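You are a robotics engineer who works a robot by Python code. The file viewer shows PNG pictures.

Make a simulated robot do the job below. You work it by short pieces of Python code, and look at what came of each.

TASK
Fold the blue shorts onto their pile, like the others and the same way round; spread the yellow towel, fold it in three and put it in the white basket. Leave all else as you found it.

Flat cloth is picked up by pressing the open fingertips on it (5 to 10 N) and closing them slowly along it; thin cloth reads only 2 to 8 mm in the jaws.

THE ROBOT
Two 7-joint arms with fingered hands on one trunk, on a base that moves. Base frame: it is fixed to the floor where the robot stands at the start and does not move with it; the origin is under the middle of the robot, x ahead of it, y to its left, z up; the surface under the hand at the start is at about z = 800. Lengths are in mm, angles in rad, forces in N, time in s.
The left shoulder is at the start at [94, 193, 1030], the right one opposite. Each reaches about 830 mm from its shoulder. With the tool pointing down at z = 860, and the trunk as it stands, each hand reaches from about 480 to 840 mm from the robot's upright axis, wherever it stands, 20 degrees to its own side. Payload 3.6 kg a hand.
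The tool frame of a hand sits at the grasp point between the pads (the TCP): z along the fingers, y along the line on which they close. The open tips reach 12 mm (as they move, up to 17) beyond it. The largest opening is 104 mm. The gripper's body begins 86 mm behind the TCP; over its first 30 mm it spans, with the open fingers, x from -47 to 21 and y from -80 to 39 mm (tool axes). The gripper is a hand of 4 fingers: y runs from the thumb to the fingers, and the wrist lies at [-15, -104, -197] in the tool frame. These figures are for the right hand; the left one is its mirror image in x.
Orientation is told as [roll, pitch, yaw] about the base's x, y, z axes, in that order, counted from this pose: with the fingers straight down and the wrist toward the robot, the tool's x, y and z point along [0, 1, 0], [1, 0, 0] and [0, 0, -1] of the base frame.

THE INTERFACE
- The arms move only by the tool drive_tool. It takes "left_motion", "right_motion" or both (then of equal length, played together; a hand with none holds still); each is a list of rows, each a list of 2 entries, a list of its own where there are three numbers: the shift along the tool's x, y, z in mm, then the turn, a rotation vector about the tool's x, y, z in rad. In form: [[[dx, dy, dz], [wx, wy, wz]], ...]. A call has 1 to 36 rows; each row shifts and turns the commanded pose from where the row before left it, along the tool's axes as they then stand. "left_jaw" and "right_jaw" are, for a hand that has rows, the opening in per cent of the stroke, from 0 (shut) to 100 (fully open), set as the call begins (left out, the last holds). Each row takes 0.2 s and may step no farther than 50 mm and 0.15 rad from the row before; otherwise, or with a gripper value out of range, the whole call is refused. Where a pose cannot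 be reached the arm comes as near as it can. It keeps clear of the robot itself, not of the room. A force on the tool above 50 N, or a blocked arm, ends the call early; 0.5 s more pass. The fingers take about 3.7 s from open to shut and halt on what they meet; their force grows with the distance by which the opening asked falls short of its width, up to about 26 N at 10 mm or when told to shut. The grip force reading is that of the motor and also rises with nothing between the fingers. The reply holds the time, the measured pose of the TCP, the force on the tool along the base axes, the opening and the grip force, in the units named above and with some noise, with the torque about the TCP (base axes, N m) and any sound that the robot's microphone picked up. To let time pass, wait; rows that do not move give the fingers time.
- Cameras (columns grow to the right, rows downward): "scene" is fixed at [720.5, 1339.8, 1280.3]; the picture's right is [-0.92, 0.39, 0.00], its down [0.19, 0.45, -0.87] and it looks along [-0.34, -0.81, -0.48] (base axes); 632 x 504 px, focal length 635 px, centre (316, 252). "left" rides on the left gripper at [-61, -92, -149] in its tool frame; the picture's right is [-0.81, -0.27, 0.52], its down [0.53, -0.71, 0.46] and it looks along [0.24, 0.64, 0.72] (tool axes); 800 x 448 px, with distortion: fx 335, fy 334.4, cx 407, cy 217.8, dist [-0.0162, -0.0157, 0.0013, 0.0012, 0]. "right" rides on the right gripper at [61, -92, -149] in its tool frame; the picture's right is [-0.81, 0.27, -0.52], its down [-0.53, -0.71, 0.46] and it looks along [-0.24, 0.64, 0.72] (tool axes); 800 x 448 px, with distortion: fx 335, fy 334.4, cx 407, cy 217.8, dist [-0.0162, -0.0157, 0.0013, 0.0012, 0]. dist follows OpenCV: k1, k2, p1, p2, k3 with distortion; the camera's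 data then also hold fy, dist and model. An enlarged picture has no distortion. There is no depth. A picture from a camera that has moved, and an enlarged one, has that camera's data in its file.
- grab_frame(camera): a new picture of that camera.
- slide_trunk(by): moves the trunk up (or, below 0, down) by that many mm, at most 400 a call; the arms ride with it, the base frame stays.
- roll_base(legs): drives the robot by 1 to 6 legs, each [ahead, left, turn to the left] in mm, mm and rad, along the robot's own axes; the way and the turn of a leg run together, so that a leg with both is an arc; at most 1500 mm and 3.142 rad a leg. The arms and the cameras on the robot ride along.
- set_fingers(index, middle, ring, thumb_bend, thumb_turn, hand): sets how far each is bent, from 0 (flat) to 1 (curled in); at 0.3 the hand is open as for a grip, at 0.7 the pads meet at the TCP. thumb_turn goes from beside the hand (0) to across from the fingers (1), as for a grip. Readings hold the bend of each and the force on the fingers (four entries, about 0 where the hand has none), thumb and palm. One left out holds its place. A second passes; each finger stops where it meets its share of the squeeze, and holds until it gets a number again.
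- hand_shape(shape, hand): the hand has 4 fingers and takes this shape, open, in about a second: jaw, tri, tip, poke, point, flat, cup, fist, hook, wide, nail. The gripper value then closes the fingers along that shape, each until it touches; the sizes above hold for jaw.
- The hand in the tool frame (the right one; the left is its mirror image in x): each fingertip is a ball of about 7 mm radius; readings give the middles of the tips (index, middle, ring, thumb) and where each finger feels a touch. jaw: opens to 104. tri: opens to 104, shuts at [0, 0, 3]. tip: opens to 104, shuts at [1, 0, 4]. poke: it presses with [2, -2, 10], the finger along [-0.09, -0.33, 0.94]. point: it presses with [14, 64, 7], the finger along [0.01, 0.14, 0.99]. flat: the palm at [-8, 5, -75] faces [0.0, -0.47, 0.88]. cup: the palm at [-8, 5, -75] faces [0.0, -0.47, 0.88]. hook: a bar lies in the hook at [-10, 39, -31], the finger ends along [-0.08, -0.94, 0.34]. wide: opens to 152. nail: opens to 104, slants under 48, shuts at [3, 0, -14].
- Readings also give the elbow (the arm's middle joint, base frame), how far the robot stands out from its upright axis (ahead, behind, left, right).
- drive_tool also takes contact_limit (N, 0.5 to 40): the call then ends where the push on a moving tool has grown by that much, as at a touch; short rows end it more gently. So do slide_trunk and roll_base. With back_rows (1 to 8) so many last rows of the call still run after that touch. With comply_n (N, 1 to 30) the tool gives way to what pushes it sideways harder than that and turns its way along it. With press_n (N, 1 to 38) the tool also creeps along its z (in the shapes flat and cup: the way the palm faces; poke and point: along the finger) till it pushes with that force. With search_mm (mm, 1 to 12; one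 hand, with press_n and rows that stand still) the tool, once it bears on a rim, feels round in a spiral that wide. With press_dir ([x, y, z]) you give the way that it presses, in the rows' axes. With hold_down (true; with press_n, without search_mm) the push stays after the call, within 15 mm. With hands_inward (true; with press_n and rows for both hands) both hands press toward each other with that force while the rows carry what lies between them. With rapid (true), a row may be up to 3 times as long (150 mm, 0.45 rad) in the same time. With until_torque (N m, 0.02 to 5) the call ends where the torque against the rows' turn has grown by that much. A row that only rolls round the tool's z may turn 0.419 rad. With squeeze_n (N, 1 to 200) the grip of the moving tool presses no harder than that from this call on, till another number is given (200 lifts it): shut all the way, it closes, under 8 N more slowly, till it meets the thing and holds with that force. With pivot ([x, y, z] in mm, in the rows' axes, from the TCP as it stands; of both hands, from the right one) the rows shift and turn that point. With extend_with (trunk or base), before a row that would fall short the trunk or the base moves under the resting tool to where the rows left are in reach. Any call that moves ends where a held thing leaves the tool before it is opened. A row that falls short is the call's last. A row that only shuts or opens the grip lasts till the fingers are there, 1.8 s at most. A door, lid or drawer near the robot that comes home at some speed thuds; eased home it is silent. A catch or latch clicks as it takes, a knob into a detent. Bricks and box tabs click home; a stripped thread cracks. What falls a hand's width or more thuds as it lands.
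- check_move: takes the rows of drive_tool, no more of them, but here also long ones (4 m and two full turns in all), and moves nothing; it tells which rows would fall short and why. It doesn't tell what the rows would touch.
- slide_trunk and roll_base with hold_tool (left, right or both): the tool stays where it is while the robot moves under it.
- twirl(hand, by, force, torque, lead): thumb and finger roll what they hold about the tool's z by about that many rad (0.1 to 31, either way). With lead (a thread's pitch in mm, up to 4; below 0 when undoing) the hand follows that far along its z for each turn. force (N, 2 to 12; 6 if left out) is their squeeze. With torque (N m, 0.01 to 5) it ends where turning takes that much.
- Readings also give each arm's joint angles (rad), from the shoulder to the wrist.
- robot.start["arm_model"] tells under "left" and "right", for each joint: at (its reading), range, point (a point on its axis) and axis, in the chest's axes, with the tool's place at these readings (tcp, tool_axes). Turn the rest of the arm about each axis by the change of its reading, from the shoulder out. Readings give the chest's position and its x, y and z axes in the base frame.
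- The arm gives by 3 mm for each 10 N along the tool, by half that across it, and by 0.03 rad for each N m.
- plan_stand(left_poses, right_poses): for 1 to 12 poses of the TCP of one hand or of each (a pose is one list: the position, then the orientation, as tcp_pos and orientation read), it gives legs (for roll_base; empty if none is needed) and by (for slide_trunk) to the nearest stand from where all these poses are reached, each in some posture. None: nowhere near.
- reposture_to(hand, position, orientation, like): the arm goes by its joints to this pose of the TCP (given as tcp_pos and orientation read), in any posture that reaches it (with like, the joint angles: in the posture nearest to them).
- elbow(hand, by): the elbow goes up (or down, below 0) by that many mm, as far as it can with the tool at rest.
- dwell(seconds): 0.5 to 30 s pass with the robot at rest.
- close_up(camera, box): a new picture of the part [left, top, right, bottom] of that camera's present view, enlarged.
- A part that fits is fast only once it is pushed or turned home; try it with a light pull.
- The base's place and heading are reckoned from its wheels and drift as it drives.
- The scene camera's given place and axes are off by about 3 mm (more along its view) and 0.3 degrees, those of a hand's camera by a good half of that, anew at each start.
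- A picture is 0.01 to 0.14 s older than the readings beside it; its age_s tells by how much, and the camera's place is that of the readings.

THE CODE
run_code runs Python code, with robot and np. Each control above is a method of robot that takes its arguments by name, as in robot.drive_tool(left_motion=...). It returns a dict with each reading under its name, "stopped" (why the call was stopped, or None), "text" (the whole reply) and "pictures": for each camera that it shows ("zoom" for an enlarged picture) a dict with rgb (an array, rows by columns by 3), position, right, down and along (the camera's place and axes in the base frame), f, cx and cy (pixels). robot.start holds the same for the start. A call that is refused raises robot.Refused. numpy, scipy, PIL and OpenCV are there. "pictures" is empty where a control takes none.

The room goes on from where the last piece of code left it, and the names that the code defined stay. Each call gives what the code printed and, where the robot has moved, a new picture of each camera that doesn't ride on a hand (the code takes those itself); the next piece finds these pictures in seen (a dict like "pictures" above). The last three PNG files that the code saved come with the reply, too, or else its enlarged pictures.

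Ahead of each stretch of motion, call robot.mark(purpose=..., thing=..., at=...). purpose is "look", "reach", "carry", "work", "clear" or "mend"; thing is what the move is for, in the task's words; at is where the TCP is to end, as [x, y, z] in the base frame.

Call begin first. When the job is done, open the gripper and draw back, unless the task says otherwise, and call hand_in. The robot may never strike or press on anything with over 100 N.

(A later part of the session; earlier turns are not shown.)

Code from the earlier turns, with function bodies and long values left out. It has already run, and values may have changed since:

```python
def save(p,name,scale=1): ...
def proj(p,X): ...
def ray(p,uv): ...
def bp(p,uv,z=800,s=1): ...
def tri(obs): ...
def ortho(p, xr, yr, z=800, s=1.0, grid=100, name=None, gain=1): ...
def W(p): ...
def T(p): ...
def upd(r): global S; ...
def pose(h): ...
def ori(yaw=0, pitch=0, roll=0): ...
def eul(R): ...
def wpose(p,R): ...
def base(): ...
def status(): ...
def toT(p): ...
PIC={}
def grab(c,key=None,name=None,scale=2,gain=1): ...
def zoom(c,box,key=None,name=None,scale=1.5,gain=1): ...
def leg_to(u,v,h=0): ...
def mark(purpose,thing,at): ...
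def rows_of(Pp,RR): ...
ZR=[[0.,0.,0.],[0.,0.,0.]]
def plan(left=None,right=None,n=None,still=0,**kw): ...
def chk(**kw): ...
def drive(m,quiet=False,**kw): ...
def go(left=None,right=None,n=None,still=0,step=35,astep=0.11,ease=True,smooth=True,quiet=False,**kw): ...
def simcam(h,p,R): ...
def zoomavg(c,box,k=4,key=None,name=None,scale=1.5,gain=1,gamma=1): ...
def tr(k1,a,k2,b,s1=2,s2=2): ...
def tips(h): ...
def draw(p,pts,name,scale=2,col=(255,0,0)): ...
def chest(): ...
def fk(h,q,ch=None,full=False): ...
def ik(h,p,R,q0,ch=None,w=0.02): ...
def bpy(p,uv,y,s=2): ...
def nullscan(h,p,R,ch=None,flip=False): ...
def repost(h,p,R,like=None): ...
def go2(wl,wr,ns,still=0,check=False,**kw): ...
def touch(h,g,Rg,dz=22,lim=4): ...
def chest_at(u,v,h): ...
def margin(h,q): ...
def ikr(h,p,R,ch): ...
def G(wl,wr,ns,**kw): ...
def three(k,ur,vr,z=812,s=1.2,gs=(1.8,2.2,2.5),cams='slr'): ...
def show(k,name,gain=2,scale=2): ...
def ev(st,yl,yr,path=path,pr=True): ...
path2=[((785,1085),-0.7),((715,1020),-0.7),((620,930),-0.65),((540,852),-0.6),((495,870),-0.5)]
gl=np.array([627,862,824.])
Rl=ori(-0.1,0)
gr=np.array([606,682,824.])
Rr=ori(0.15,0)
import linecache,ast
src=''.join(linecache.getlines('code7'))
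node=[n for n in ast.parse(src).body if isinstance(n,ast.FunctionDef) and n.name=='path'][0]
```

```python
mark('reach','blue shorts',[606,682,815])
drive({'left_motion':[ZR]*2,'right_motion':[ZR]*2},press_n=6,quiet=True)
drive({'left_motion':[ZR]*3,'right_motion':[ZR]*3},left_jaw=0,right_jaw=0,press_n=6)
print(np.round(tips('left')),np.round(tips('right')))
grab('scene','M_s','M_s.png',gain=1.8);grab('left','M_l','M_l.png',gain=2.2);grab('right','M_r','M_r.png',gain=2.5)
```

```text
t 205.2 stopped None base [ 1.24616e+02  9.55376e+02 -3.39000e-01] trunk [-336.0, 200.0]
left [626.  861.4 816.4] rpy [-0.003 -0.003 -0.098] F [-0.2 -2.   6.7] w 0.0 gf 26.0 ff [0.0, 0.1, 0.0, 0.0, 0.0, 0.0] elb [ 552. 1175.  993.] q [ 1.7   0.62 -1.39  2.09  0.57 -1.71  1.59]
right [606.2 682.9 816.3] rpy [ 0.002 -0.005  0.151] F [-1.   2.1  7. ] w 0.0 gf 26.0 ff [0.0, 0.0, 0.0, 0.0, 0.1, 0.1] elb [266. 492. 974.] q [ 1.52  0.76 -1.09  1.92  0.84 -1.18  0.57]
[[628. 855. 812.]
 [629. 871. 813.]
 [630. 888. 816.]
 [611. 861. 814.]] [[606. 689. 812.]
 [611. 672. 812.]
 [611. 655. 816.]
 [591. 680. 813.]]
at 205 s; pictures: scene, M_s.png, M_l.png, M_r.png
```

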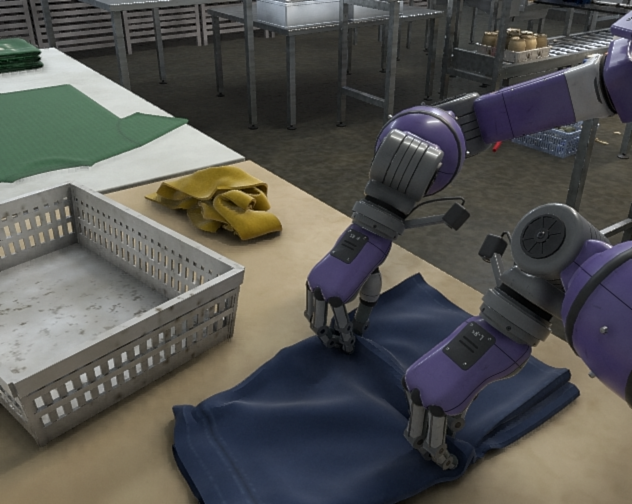

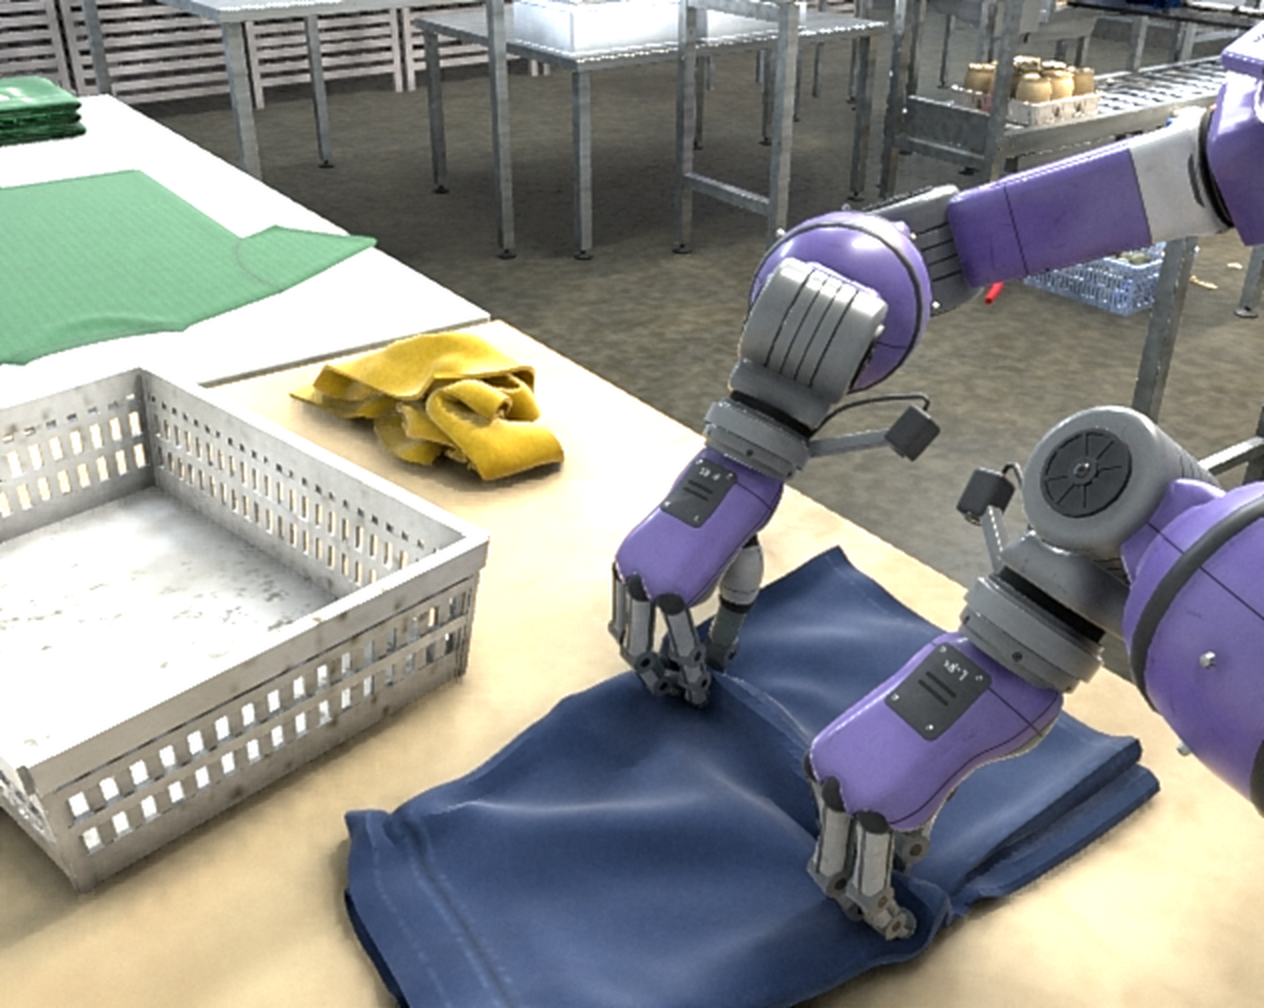

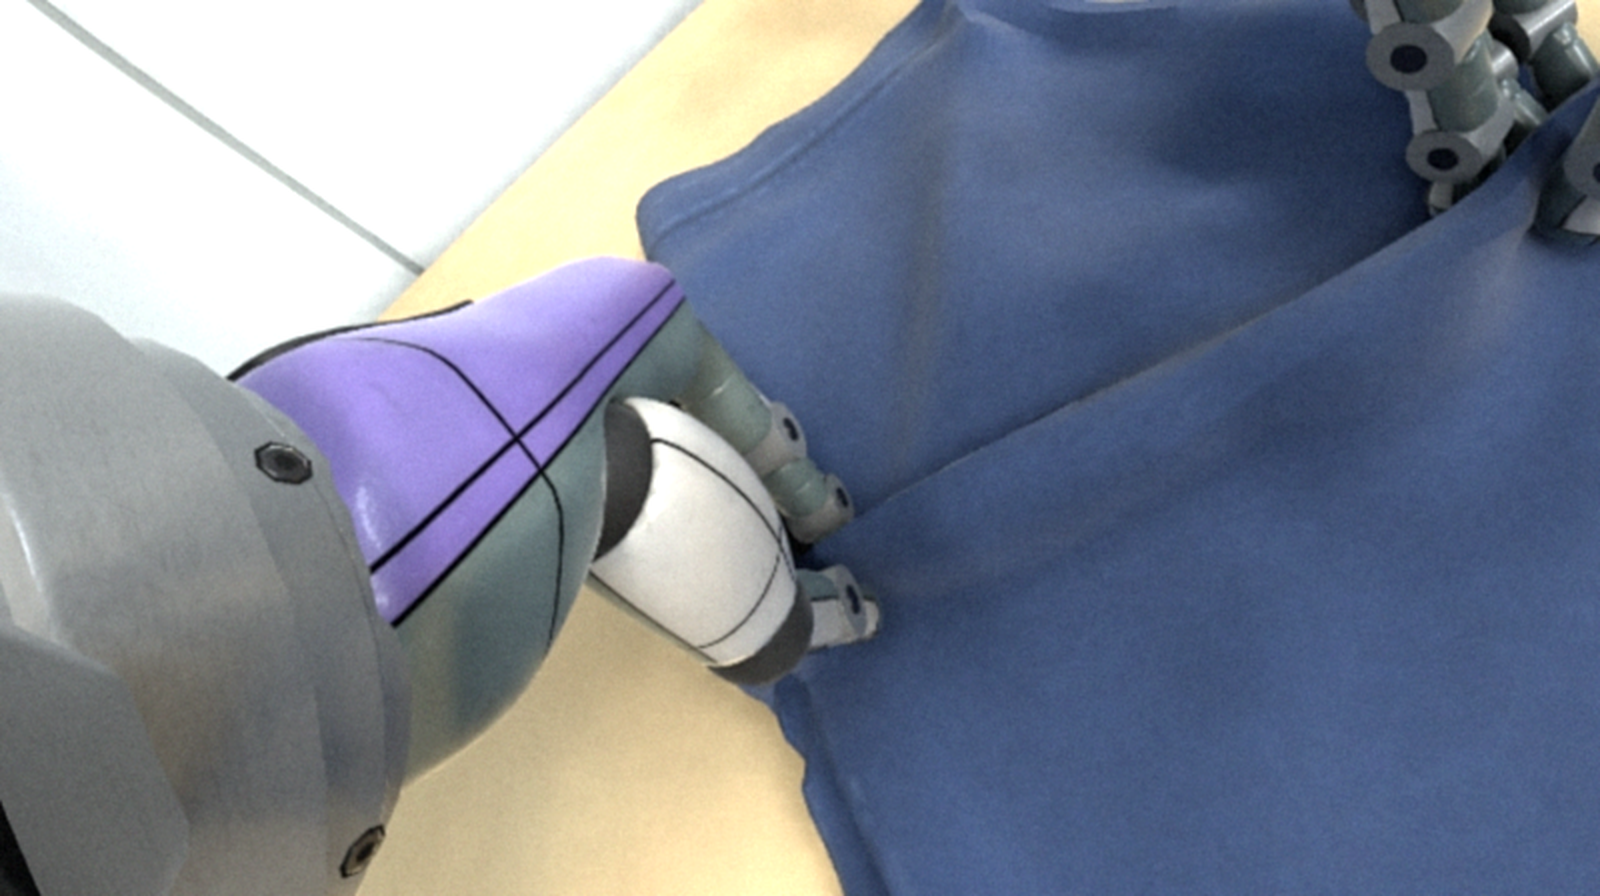

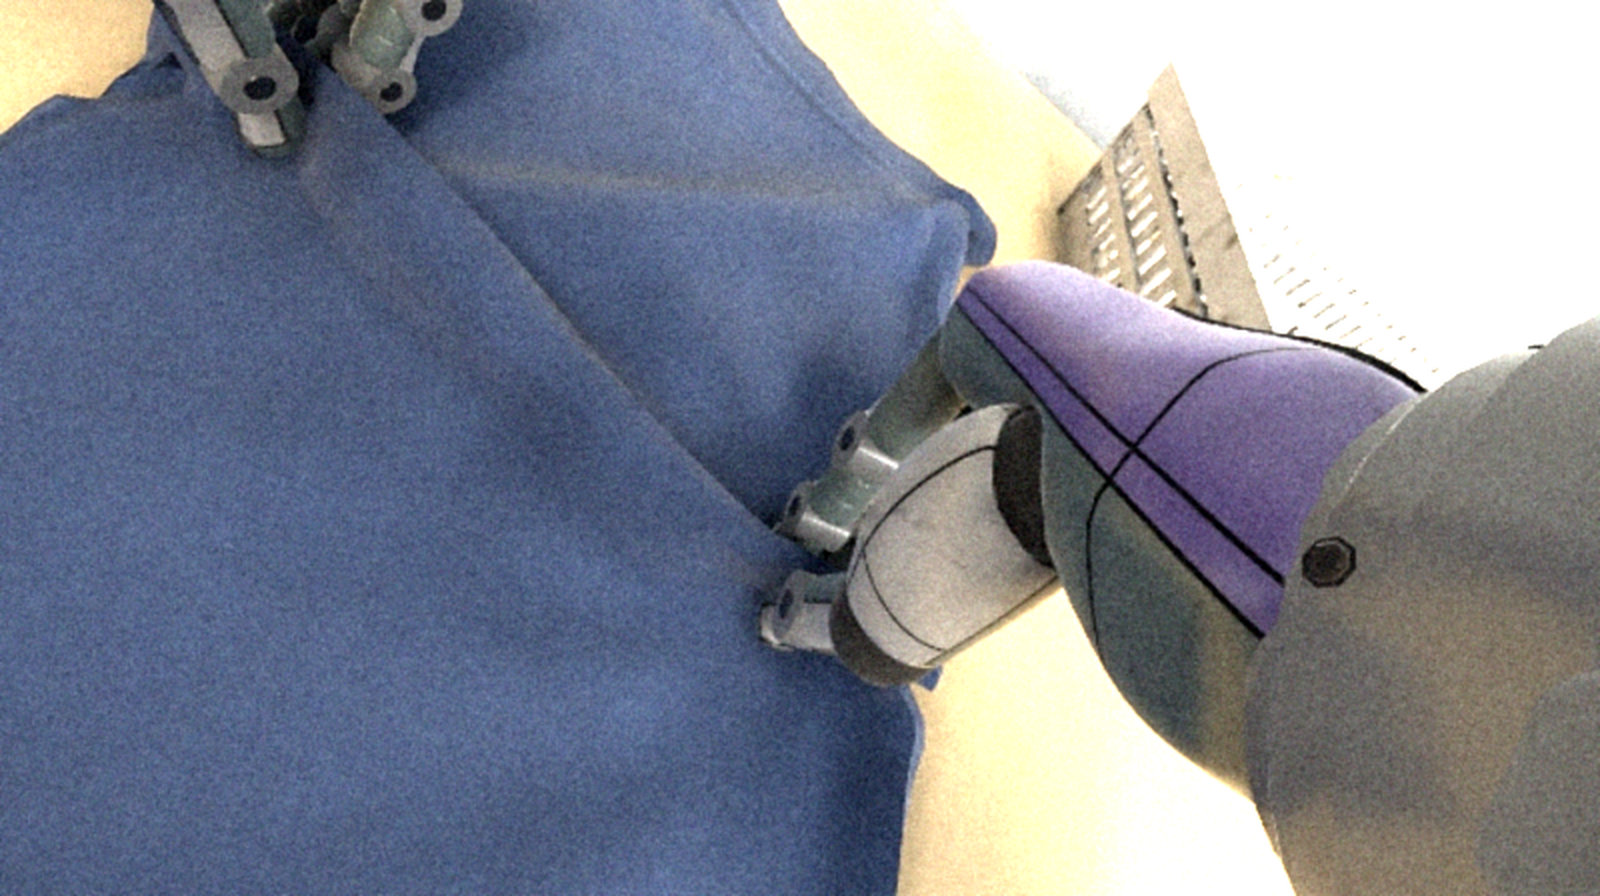

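```python
mark('carry','blue shorts',[606,683,930])
pl,Rl_=pose('left');pr,Rr_=pose('right')
r=G([(pl+[0,0,25],Rl_),(pl+[0,0,120],Rl_)],[(pr+[0,0,25],Rr_),(pr+[0,0,120],Rr_)],[3,4])
grab('scene','M_s','M_s.png',gain=1.8);grab('left','M_l','M_l.png',gain=2.2);grab('right','M_r','M_r.png',gain=2.5)
```

```text
t 207.1 stopped None base [ 1.24518e+02  9.55397e+02 -3.39000e-01] trunk [-336.0, 200.0]
left [627.1 861.5 933.4] rpy [ 0.    -0.002 -0.097] F [ 0.4 -1.1 -0.8] w 0.0 gf 26.4 ff [0.0, 0.0, 0.0, 0.0, 0.1, 0.0] elb [ 572. 1165. 1068.] q [ 1.97  0.61 -1.3   2.13  0.88 -1.85  1.58]
right [606.5 682.4 932.8] rpy [ 0.    -0.002  0.151] F [-0.1  0.7 -0.7] w 0.0 gf 25.5 ff [0.1, 0.1, 0.1, 0.0, 0.1, 0.1] elb [ 293.  486. 1023.] q [ 1.73  0.74 -0.98  1.97  1.05 -1.42  0.57]
at 207 s; pictures: scene, M_s.png, M_l.png, M_r.png
```

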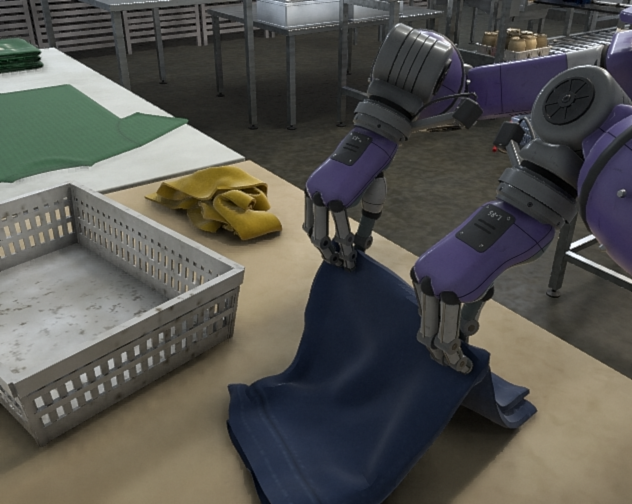

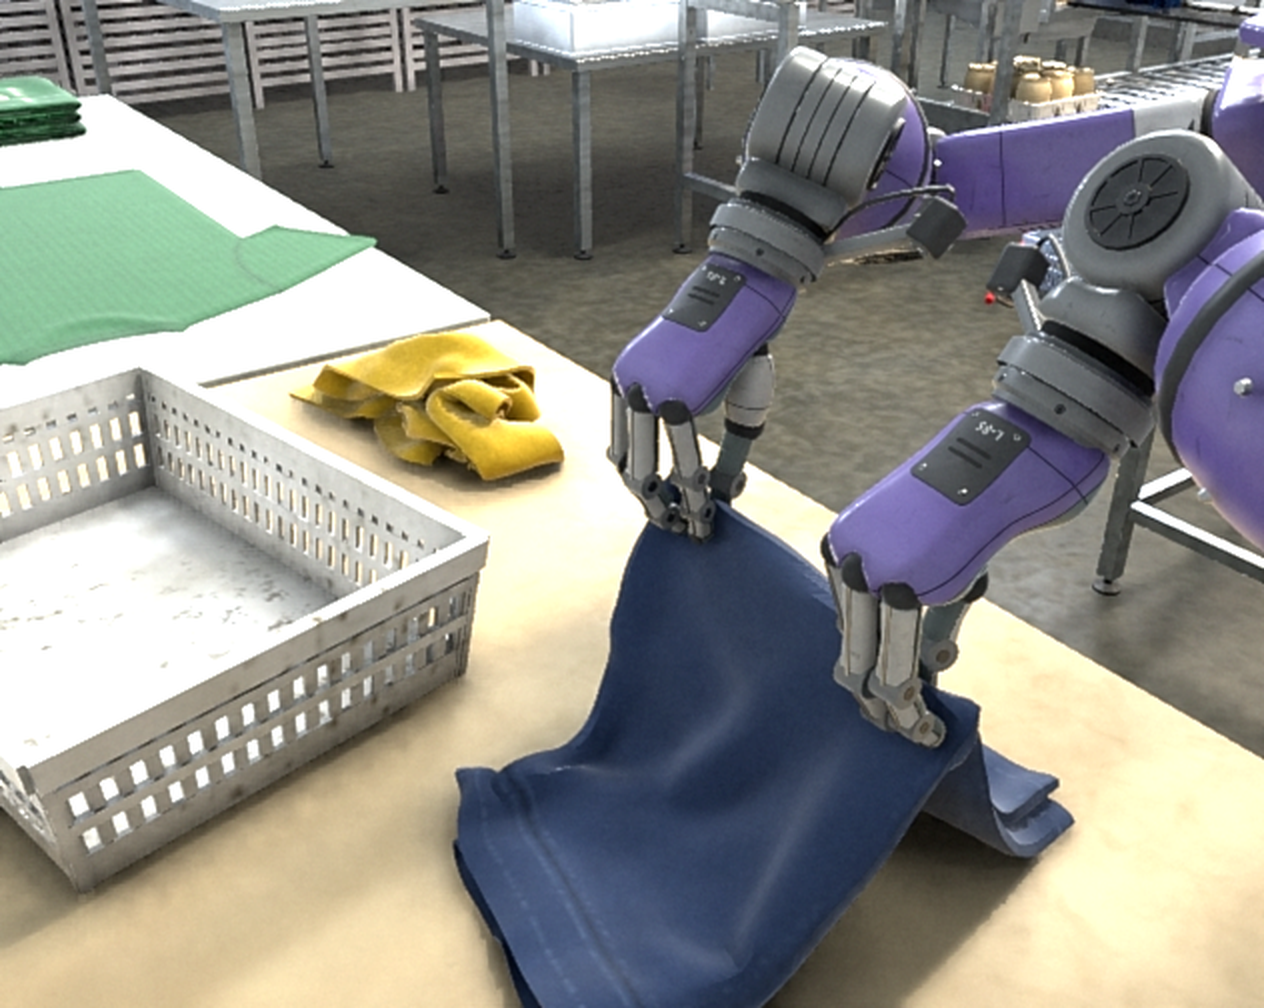

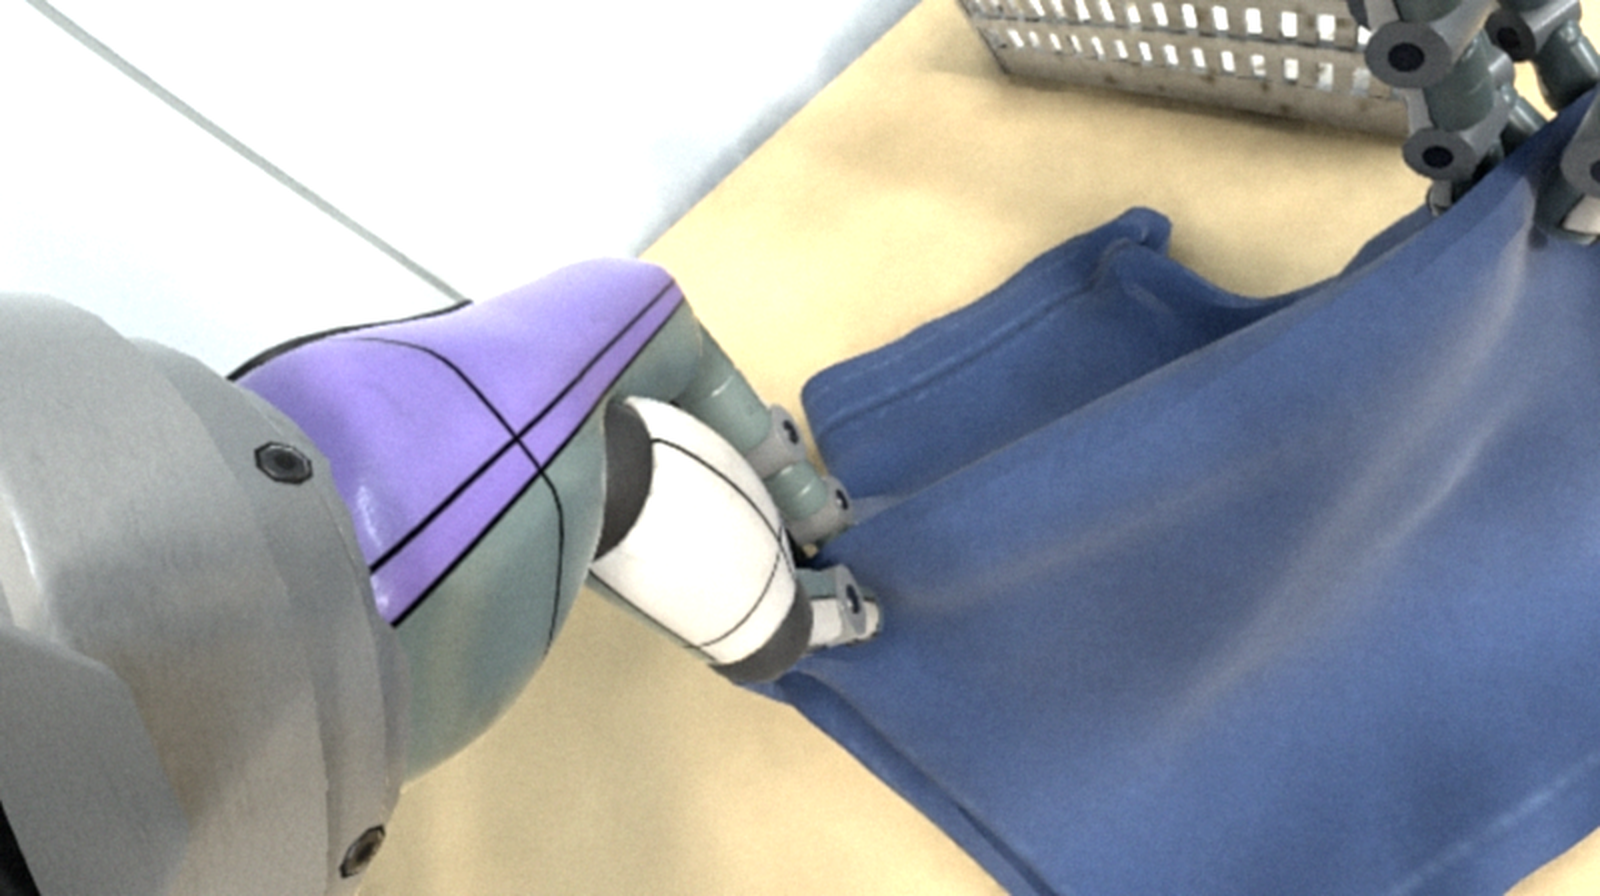

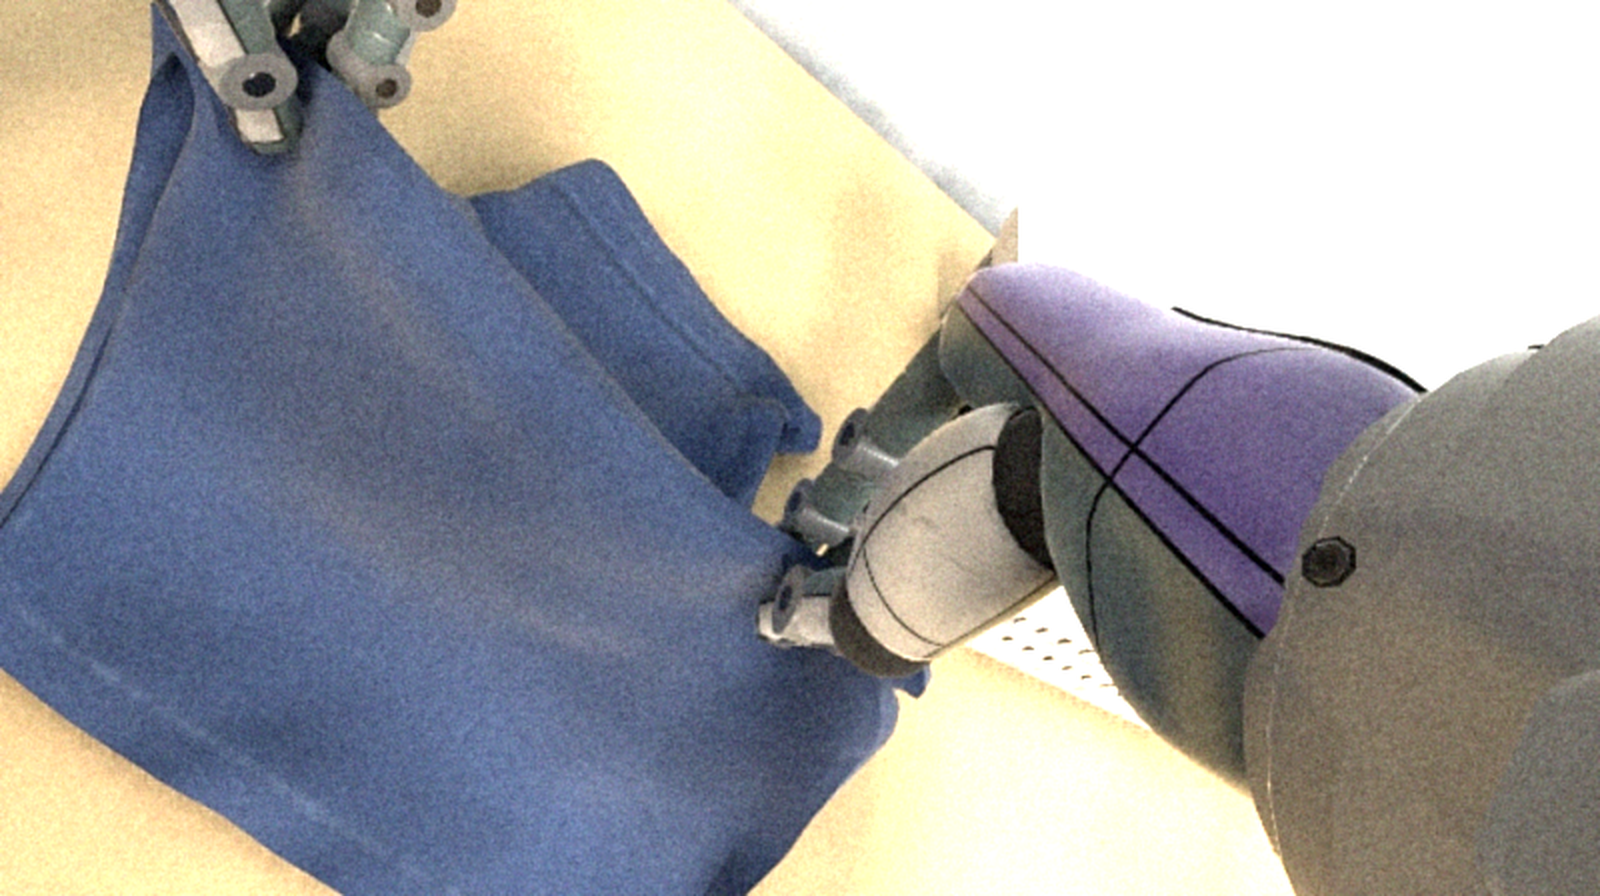

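```python
D=np.linalg.norm((pl-pr)[:2]);y0=np.arctan2(*(pl-pr)[:2])*-1;print(D,y0)
def pair(c,yaw,pitch,z,dr=0.25,dl=0.0,D=D):
    # c = left TCP (u,v)
    l=np.array([c[0],c[1],z],float);r_=l-D*np.array([-np.sin(yaw),np.cos(yaw),0])
    return (l,ori(yaw+dl,pitch)),(r_,ori(yaw+dr,pitch))
def GP(seq,ns,**kw):
    return G([a for a,b in seq],[b for a,b in seq],ns,**kw)
seq=[pair((650,868),-0.14,-0.15,1030),pair((735,895),-0.22,-0.5,1125)]
mark('carry','blue shorts',seq[-1][1][0])
r=GP(seq,[5,6],still=2)
grab('scene','N_s','N_s.png',gain=1.8);grab('left','N_l','N_l.png',gain=2.2);grab('right','N_r','N_r.png',gain=2.5)
```

```text
179.6184010618066 -0.11046203004297596
t 210.2 stopped None base [ 1.24616e+02  9.55376e+02 -3.39000e-01] trunk [-330.0, 206.0]
left [ 735.4  894.4 1124.5] rpy [ 0.003 -0.499 -0.226] F [ 0.  -0.7 -1.1] w 0.0 gf 25.7 ff [0.1, 0.0, 0.1, 0.0, 0.1, 0.0] elb [ 552. 1226. 1160.] q [ 2.37  0.8  -1.33  2.05  0.79 -1.56  1.26]
right [ 696.9  719.1 1124.9] rpy [ 0.004 -0.497  0.031] F [-0.3 -0.1 -1.5] w 0.0 gf 25.7 ff [0.0, 0.0, 0.0, 0.0, 0.0, 0.0] elb [ 357.  522. 1077.] q [ 2.    0.52 -0.88  1.86  0.79 -1.38  0.73]
at 212 s; pictures: scene, N_s.png, N_l.png, N_r.png
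```

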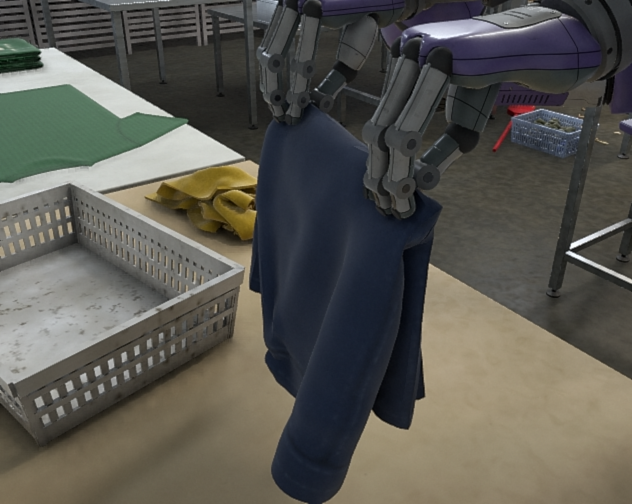

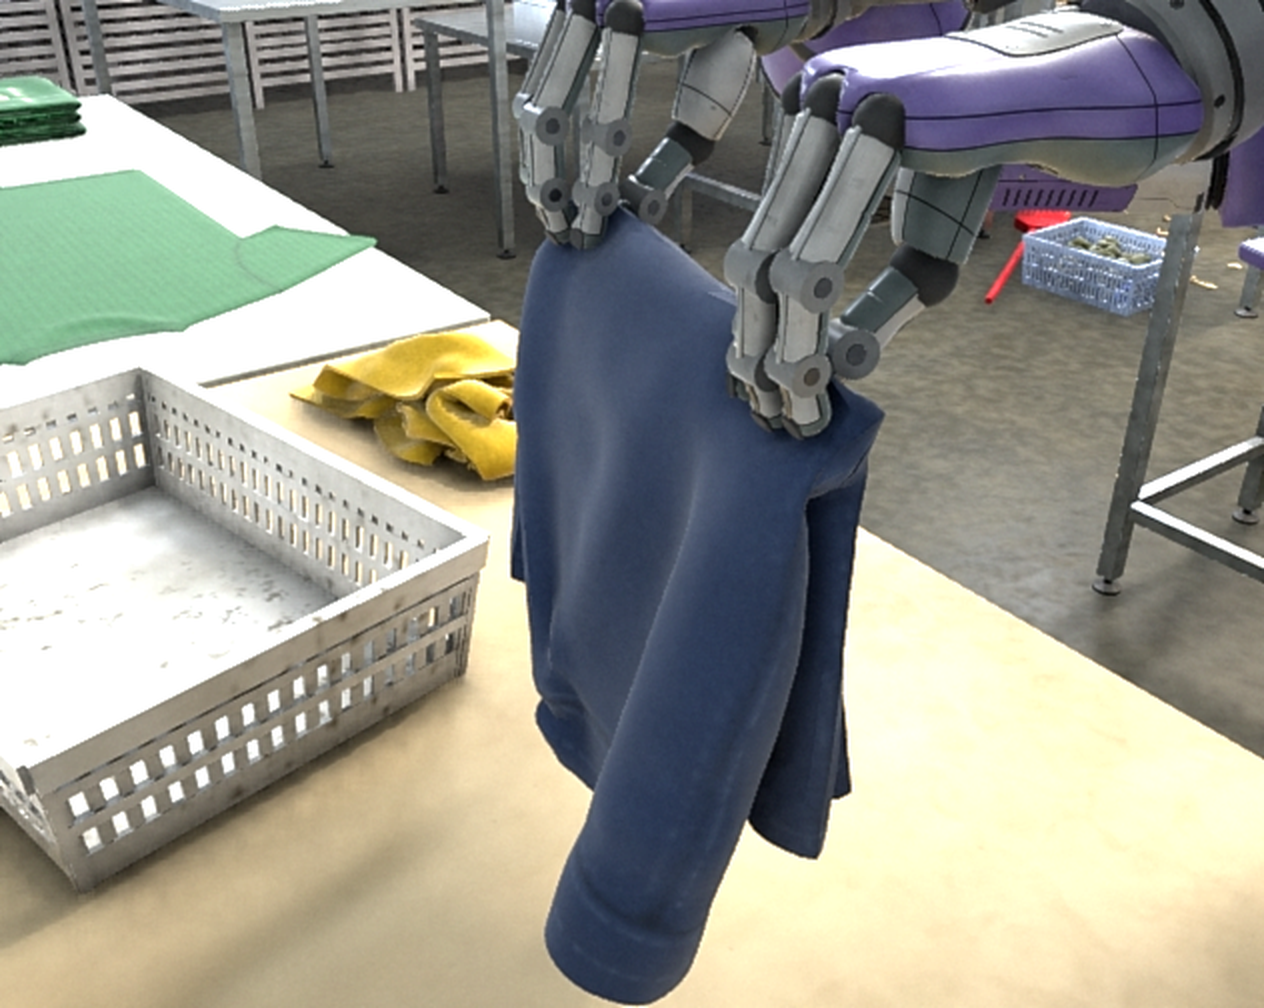

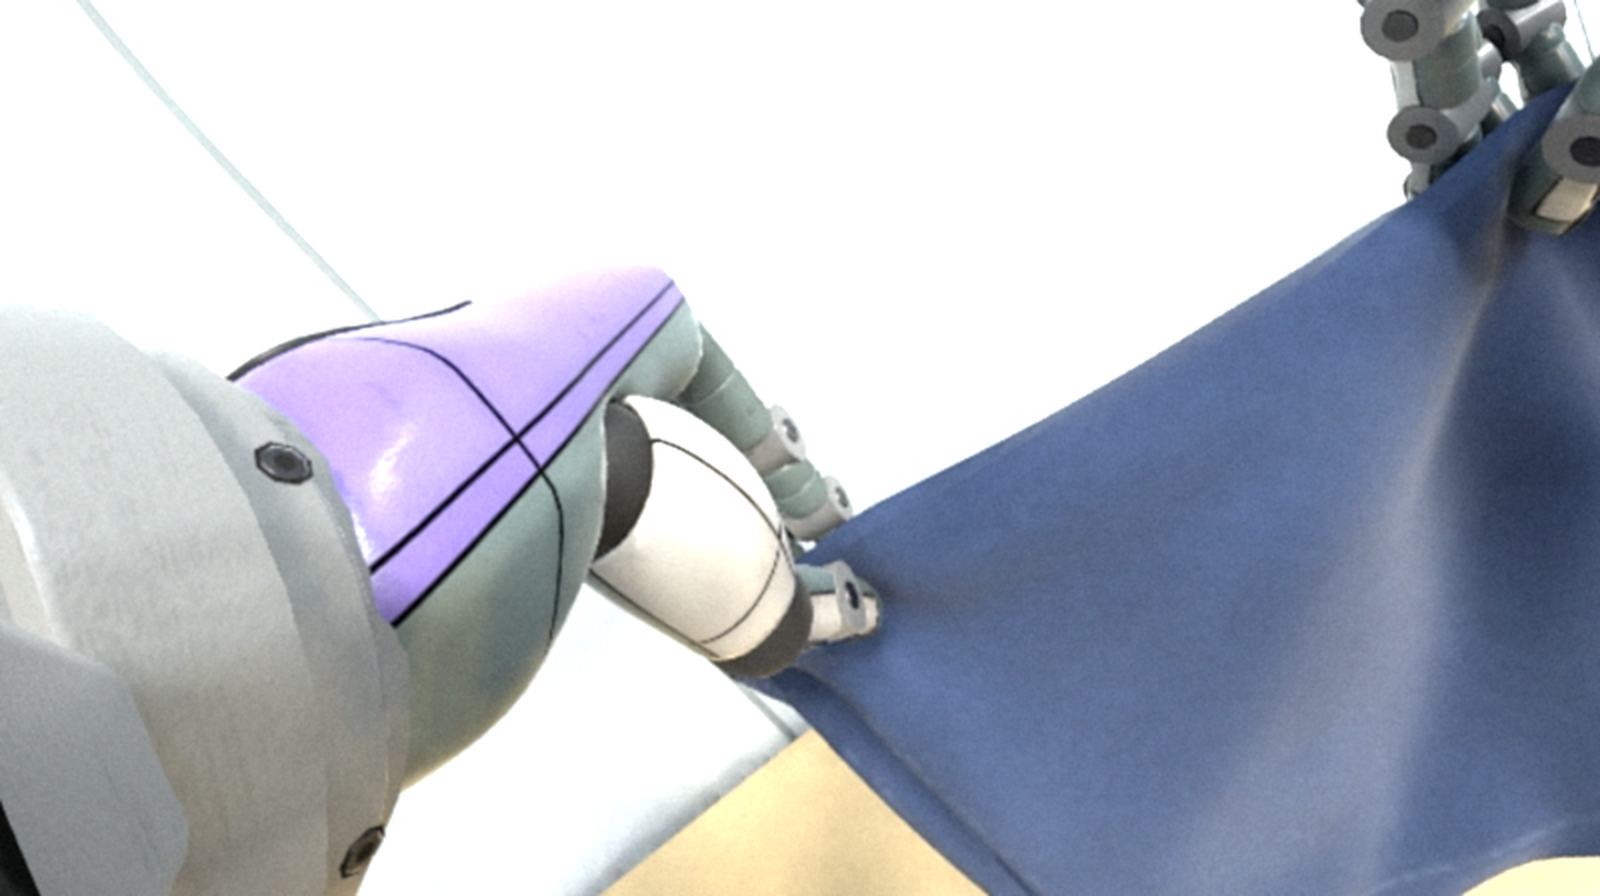

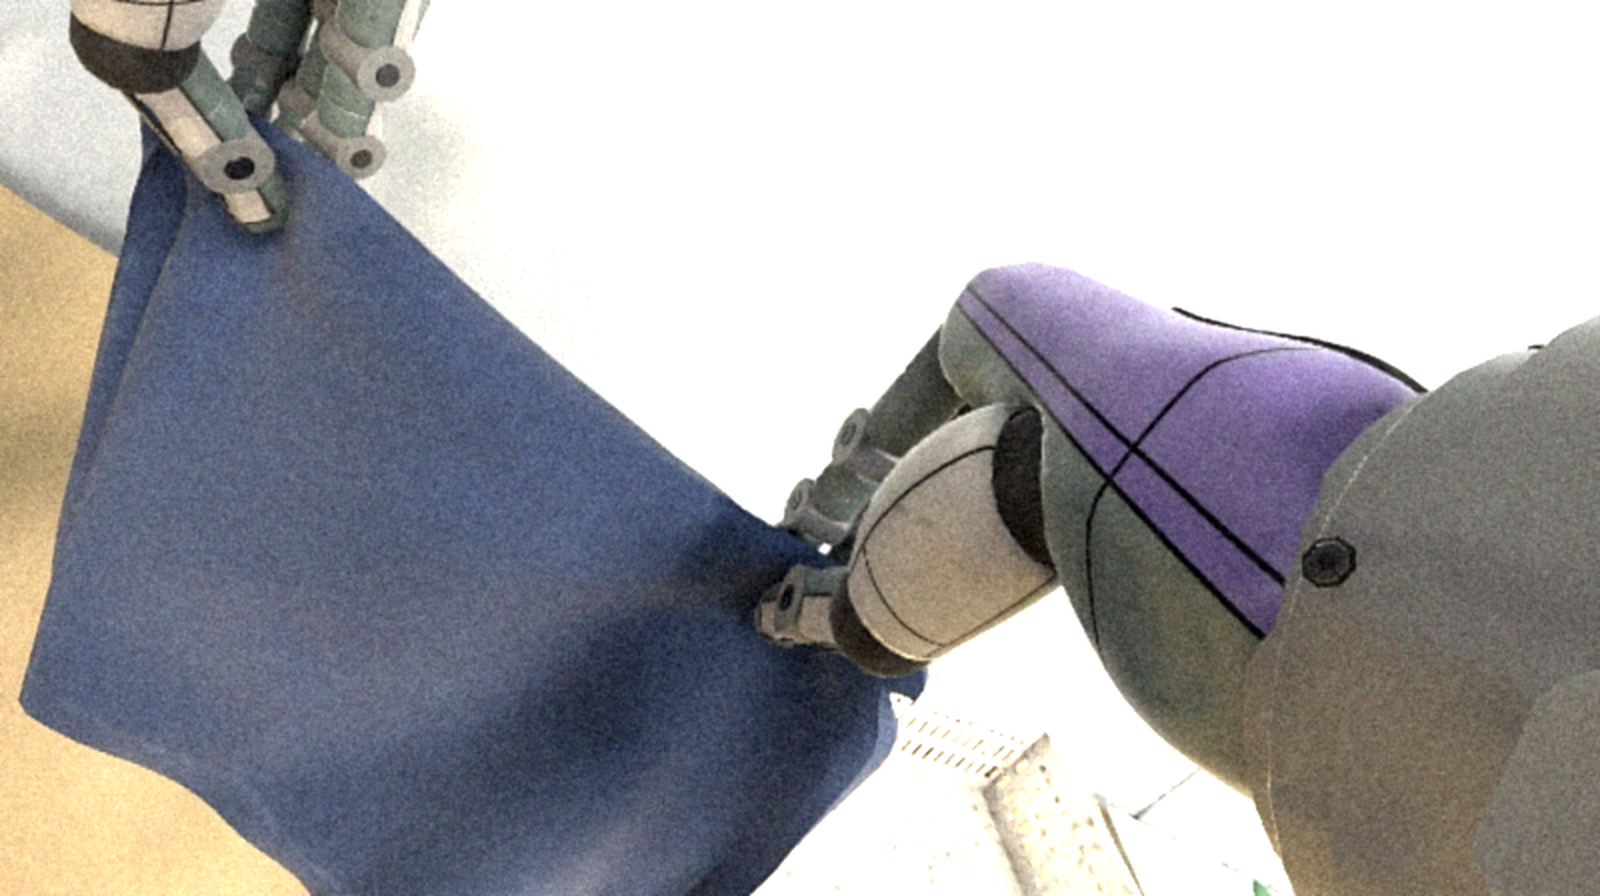

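```python
P=PIC['N_s'];L=pose('left')[0];Rr0=pose('right')[0]
def on_sphere(uv,c,r):
    d=ray(P,(uv[0]/2,uv[1]/2));d=d/np.linalg.norm(d);o=np.array(P['position']);b=d@(o-c);cc=(o-c)@(o-c)-r*r
    return [np.round(o+d*t).tolist() for t in (-b-np.sqrt(b*b-cc),-b+np.sqrt(b*b-cc))] if b*b>cc else None
for nm,uv,c,r_ in [('waist L front',(550,945),L,245),('waist L bottom',(630,1003),L,245),('waist L edge',(690,965),L,245),('waist R',(540,722),Rr0,238),('hem in low',(818,856),L,182),('hem in up',(848,792),L,180),('hem out',(512,577),Rr0,195)]:
    print(nm,on_sphere(uv,c,r_))
print(tr('N_s',(848,792),'N_r',(22,703)))
zoomavg('scene',[220,180,460,504],key='Nz',name='Nz.png',gain=2.6,k=4,scale=2)
```

```text
waist L front [[929.0, 1044.0, 1140.0], [818.0, 855.0, 897.0]]
waist L bottom [[921.0, 1054.0, 1133.0], [805.0, 890.0, 890.0]]
waist L edge [[916.0, 1060.0, 1142.0], [772.0, 884.0, 883.0]]
waist R [[838.0, 889.0, 1036.0], [747.0, 734.0, 893.0]]
hem in low [[858.0, 1027.0, 1103.0], [737.0, 913.0, 943.0]]
hem in up [[854.0, 1029.0, 1119.0], [707.0, 897.0, 947.0]]
hem out [[825.0, 853.0, 1065.0], [726.0, 675.0, 937.0]]
([690.0, 890.0, 931.0], 6.3)
at 213 s; pictures: Nz.png
```

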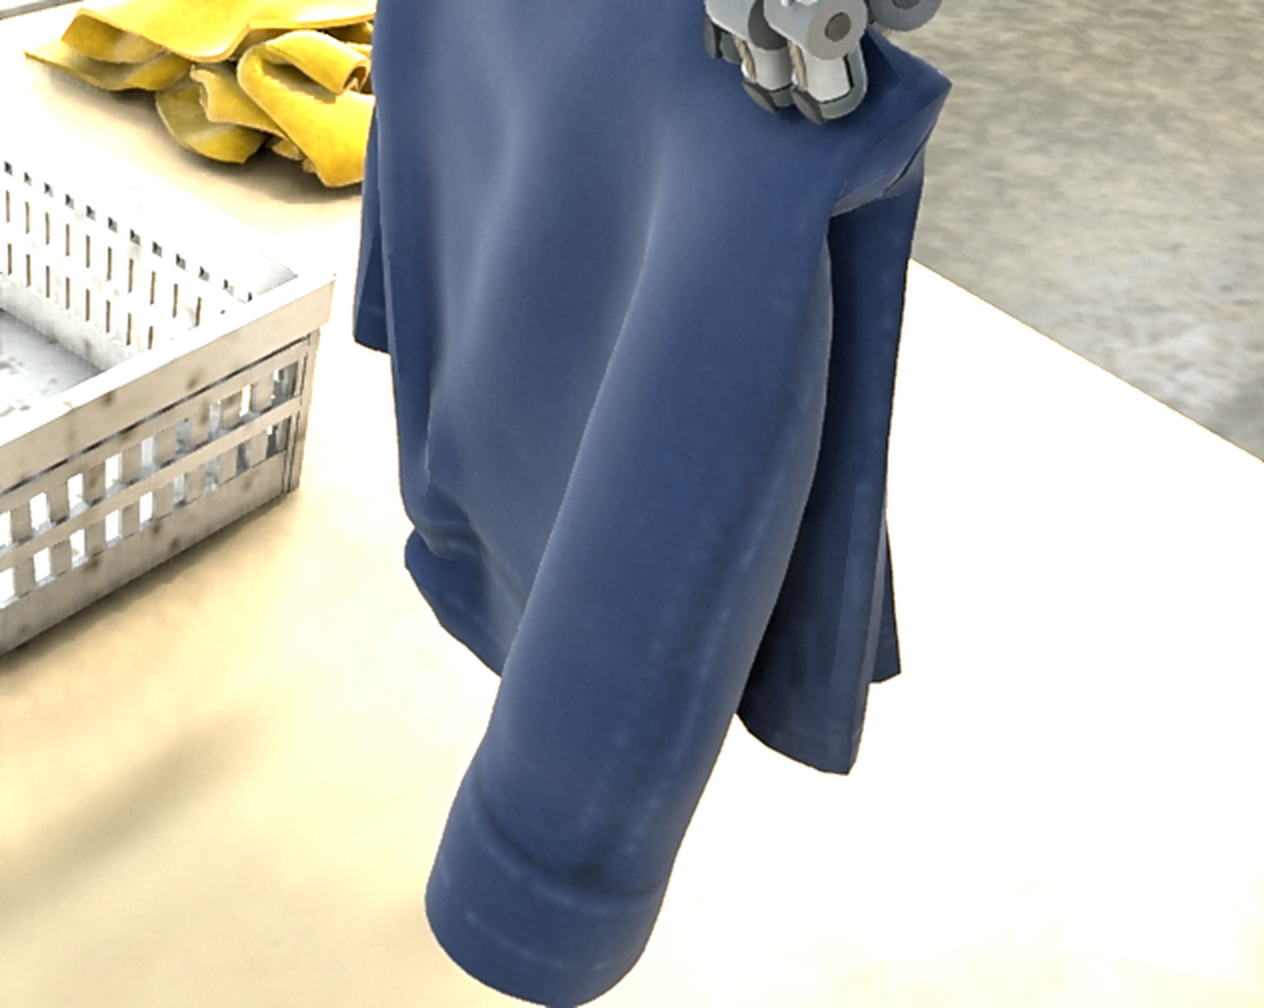

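```python
mark('carry','blue shorts',[660,1200,1125])
upd(robot.roll_base(legs=[leg_to(55,1075,0.25)]));status()
grab('left','O_l','O_l.png',gain=1.8);grab('right','O_r','O_r.png',gain=2.0)
PC=np.array([[515,1565,830],[775,1571,830],[775,1385,830],[714,1287,815],[515,1297,825]],float)
print(np.round(proj(PIC['O_l'],PC)*2),np.round(proj(PIC['O_r'],PC)*2))
```

```text
t 215.8 stopped None base [5.707300e+01 1.073078e+03 2.650000e-01] trunk [-330.0, 206.0]
left [ 594.4 1369.4 1124.3] rpy [ 0.004 -0.499  0.376] F [ 0.4 -0.8 -0.9] w 0.0 gf 26.0 ff [0.1, 0.0, 0.0, 0.0, 0.0, 0.0] elb [ 256. 1539. 1159.] q [ 2.37  0.8  -1.33  2.05  0.79 -1.56  1.26]
right [ 661.9 1203.2 1124.9] rpy [ 0.004 -0.497  0.631] F [-0.5  0.2 -1.5] w 0.0 gf 25.6 ff [0.1, 0.0, 0.1, 0.1, 0.0, 0.0] elb [ 492.  849. 1077.] q [ 2.    0.53 -0.88  1.87  0.79 -1.38  0.73]
[[ 823. 1153.]
 [ 913.  713.]
 [1156.  679.]
 [1374.  768.]
 [  nan   nan]] [[ nan  nan]
 [342. 444.]
 [454. 631.]
 [425. 815.]
 [ nan  nan]]
at 217 s; pictures: scene, O_l.png, O_r.png
```

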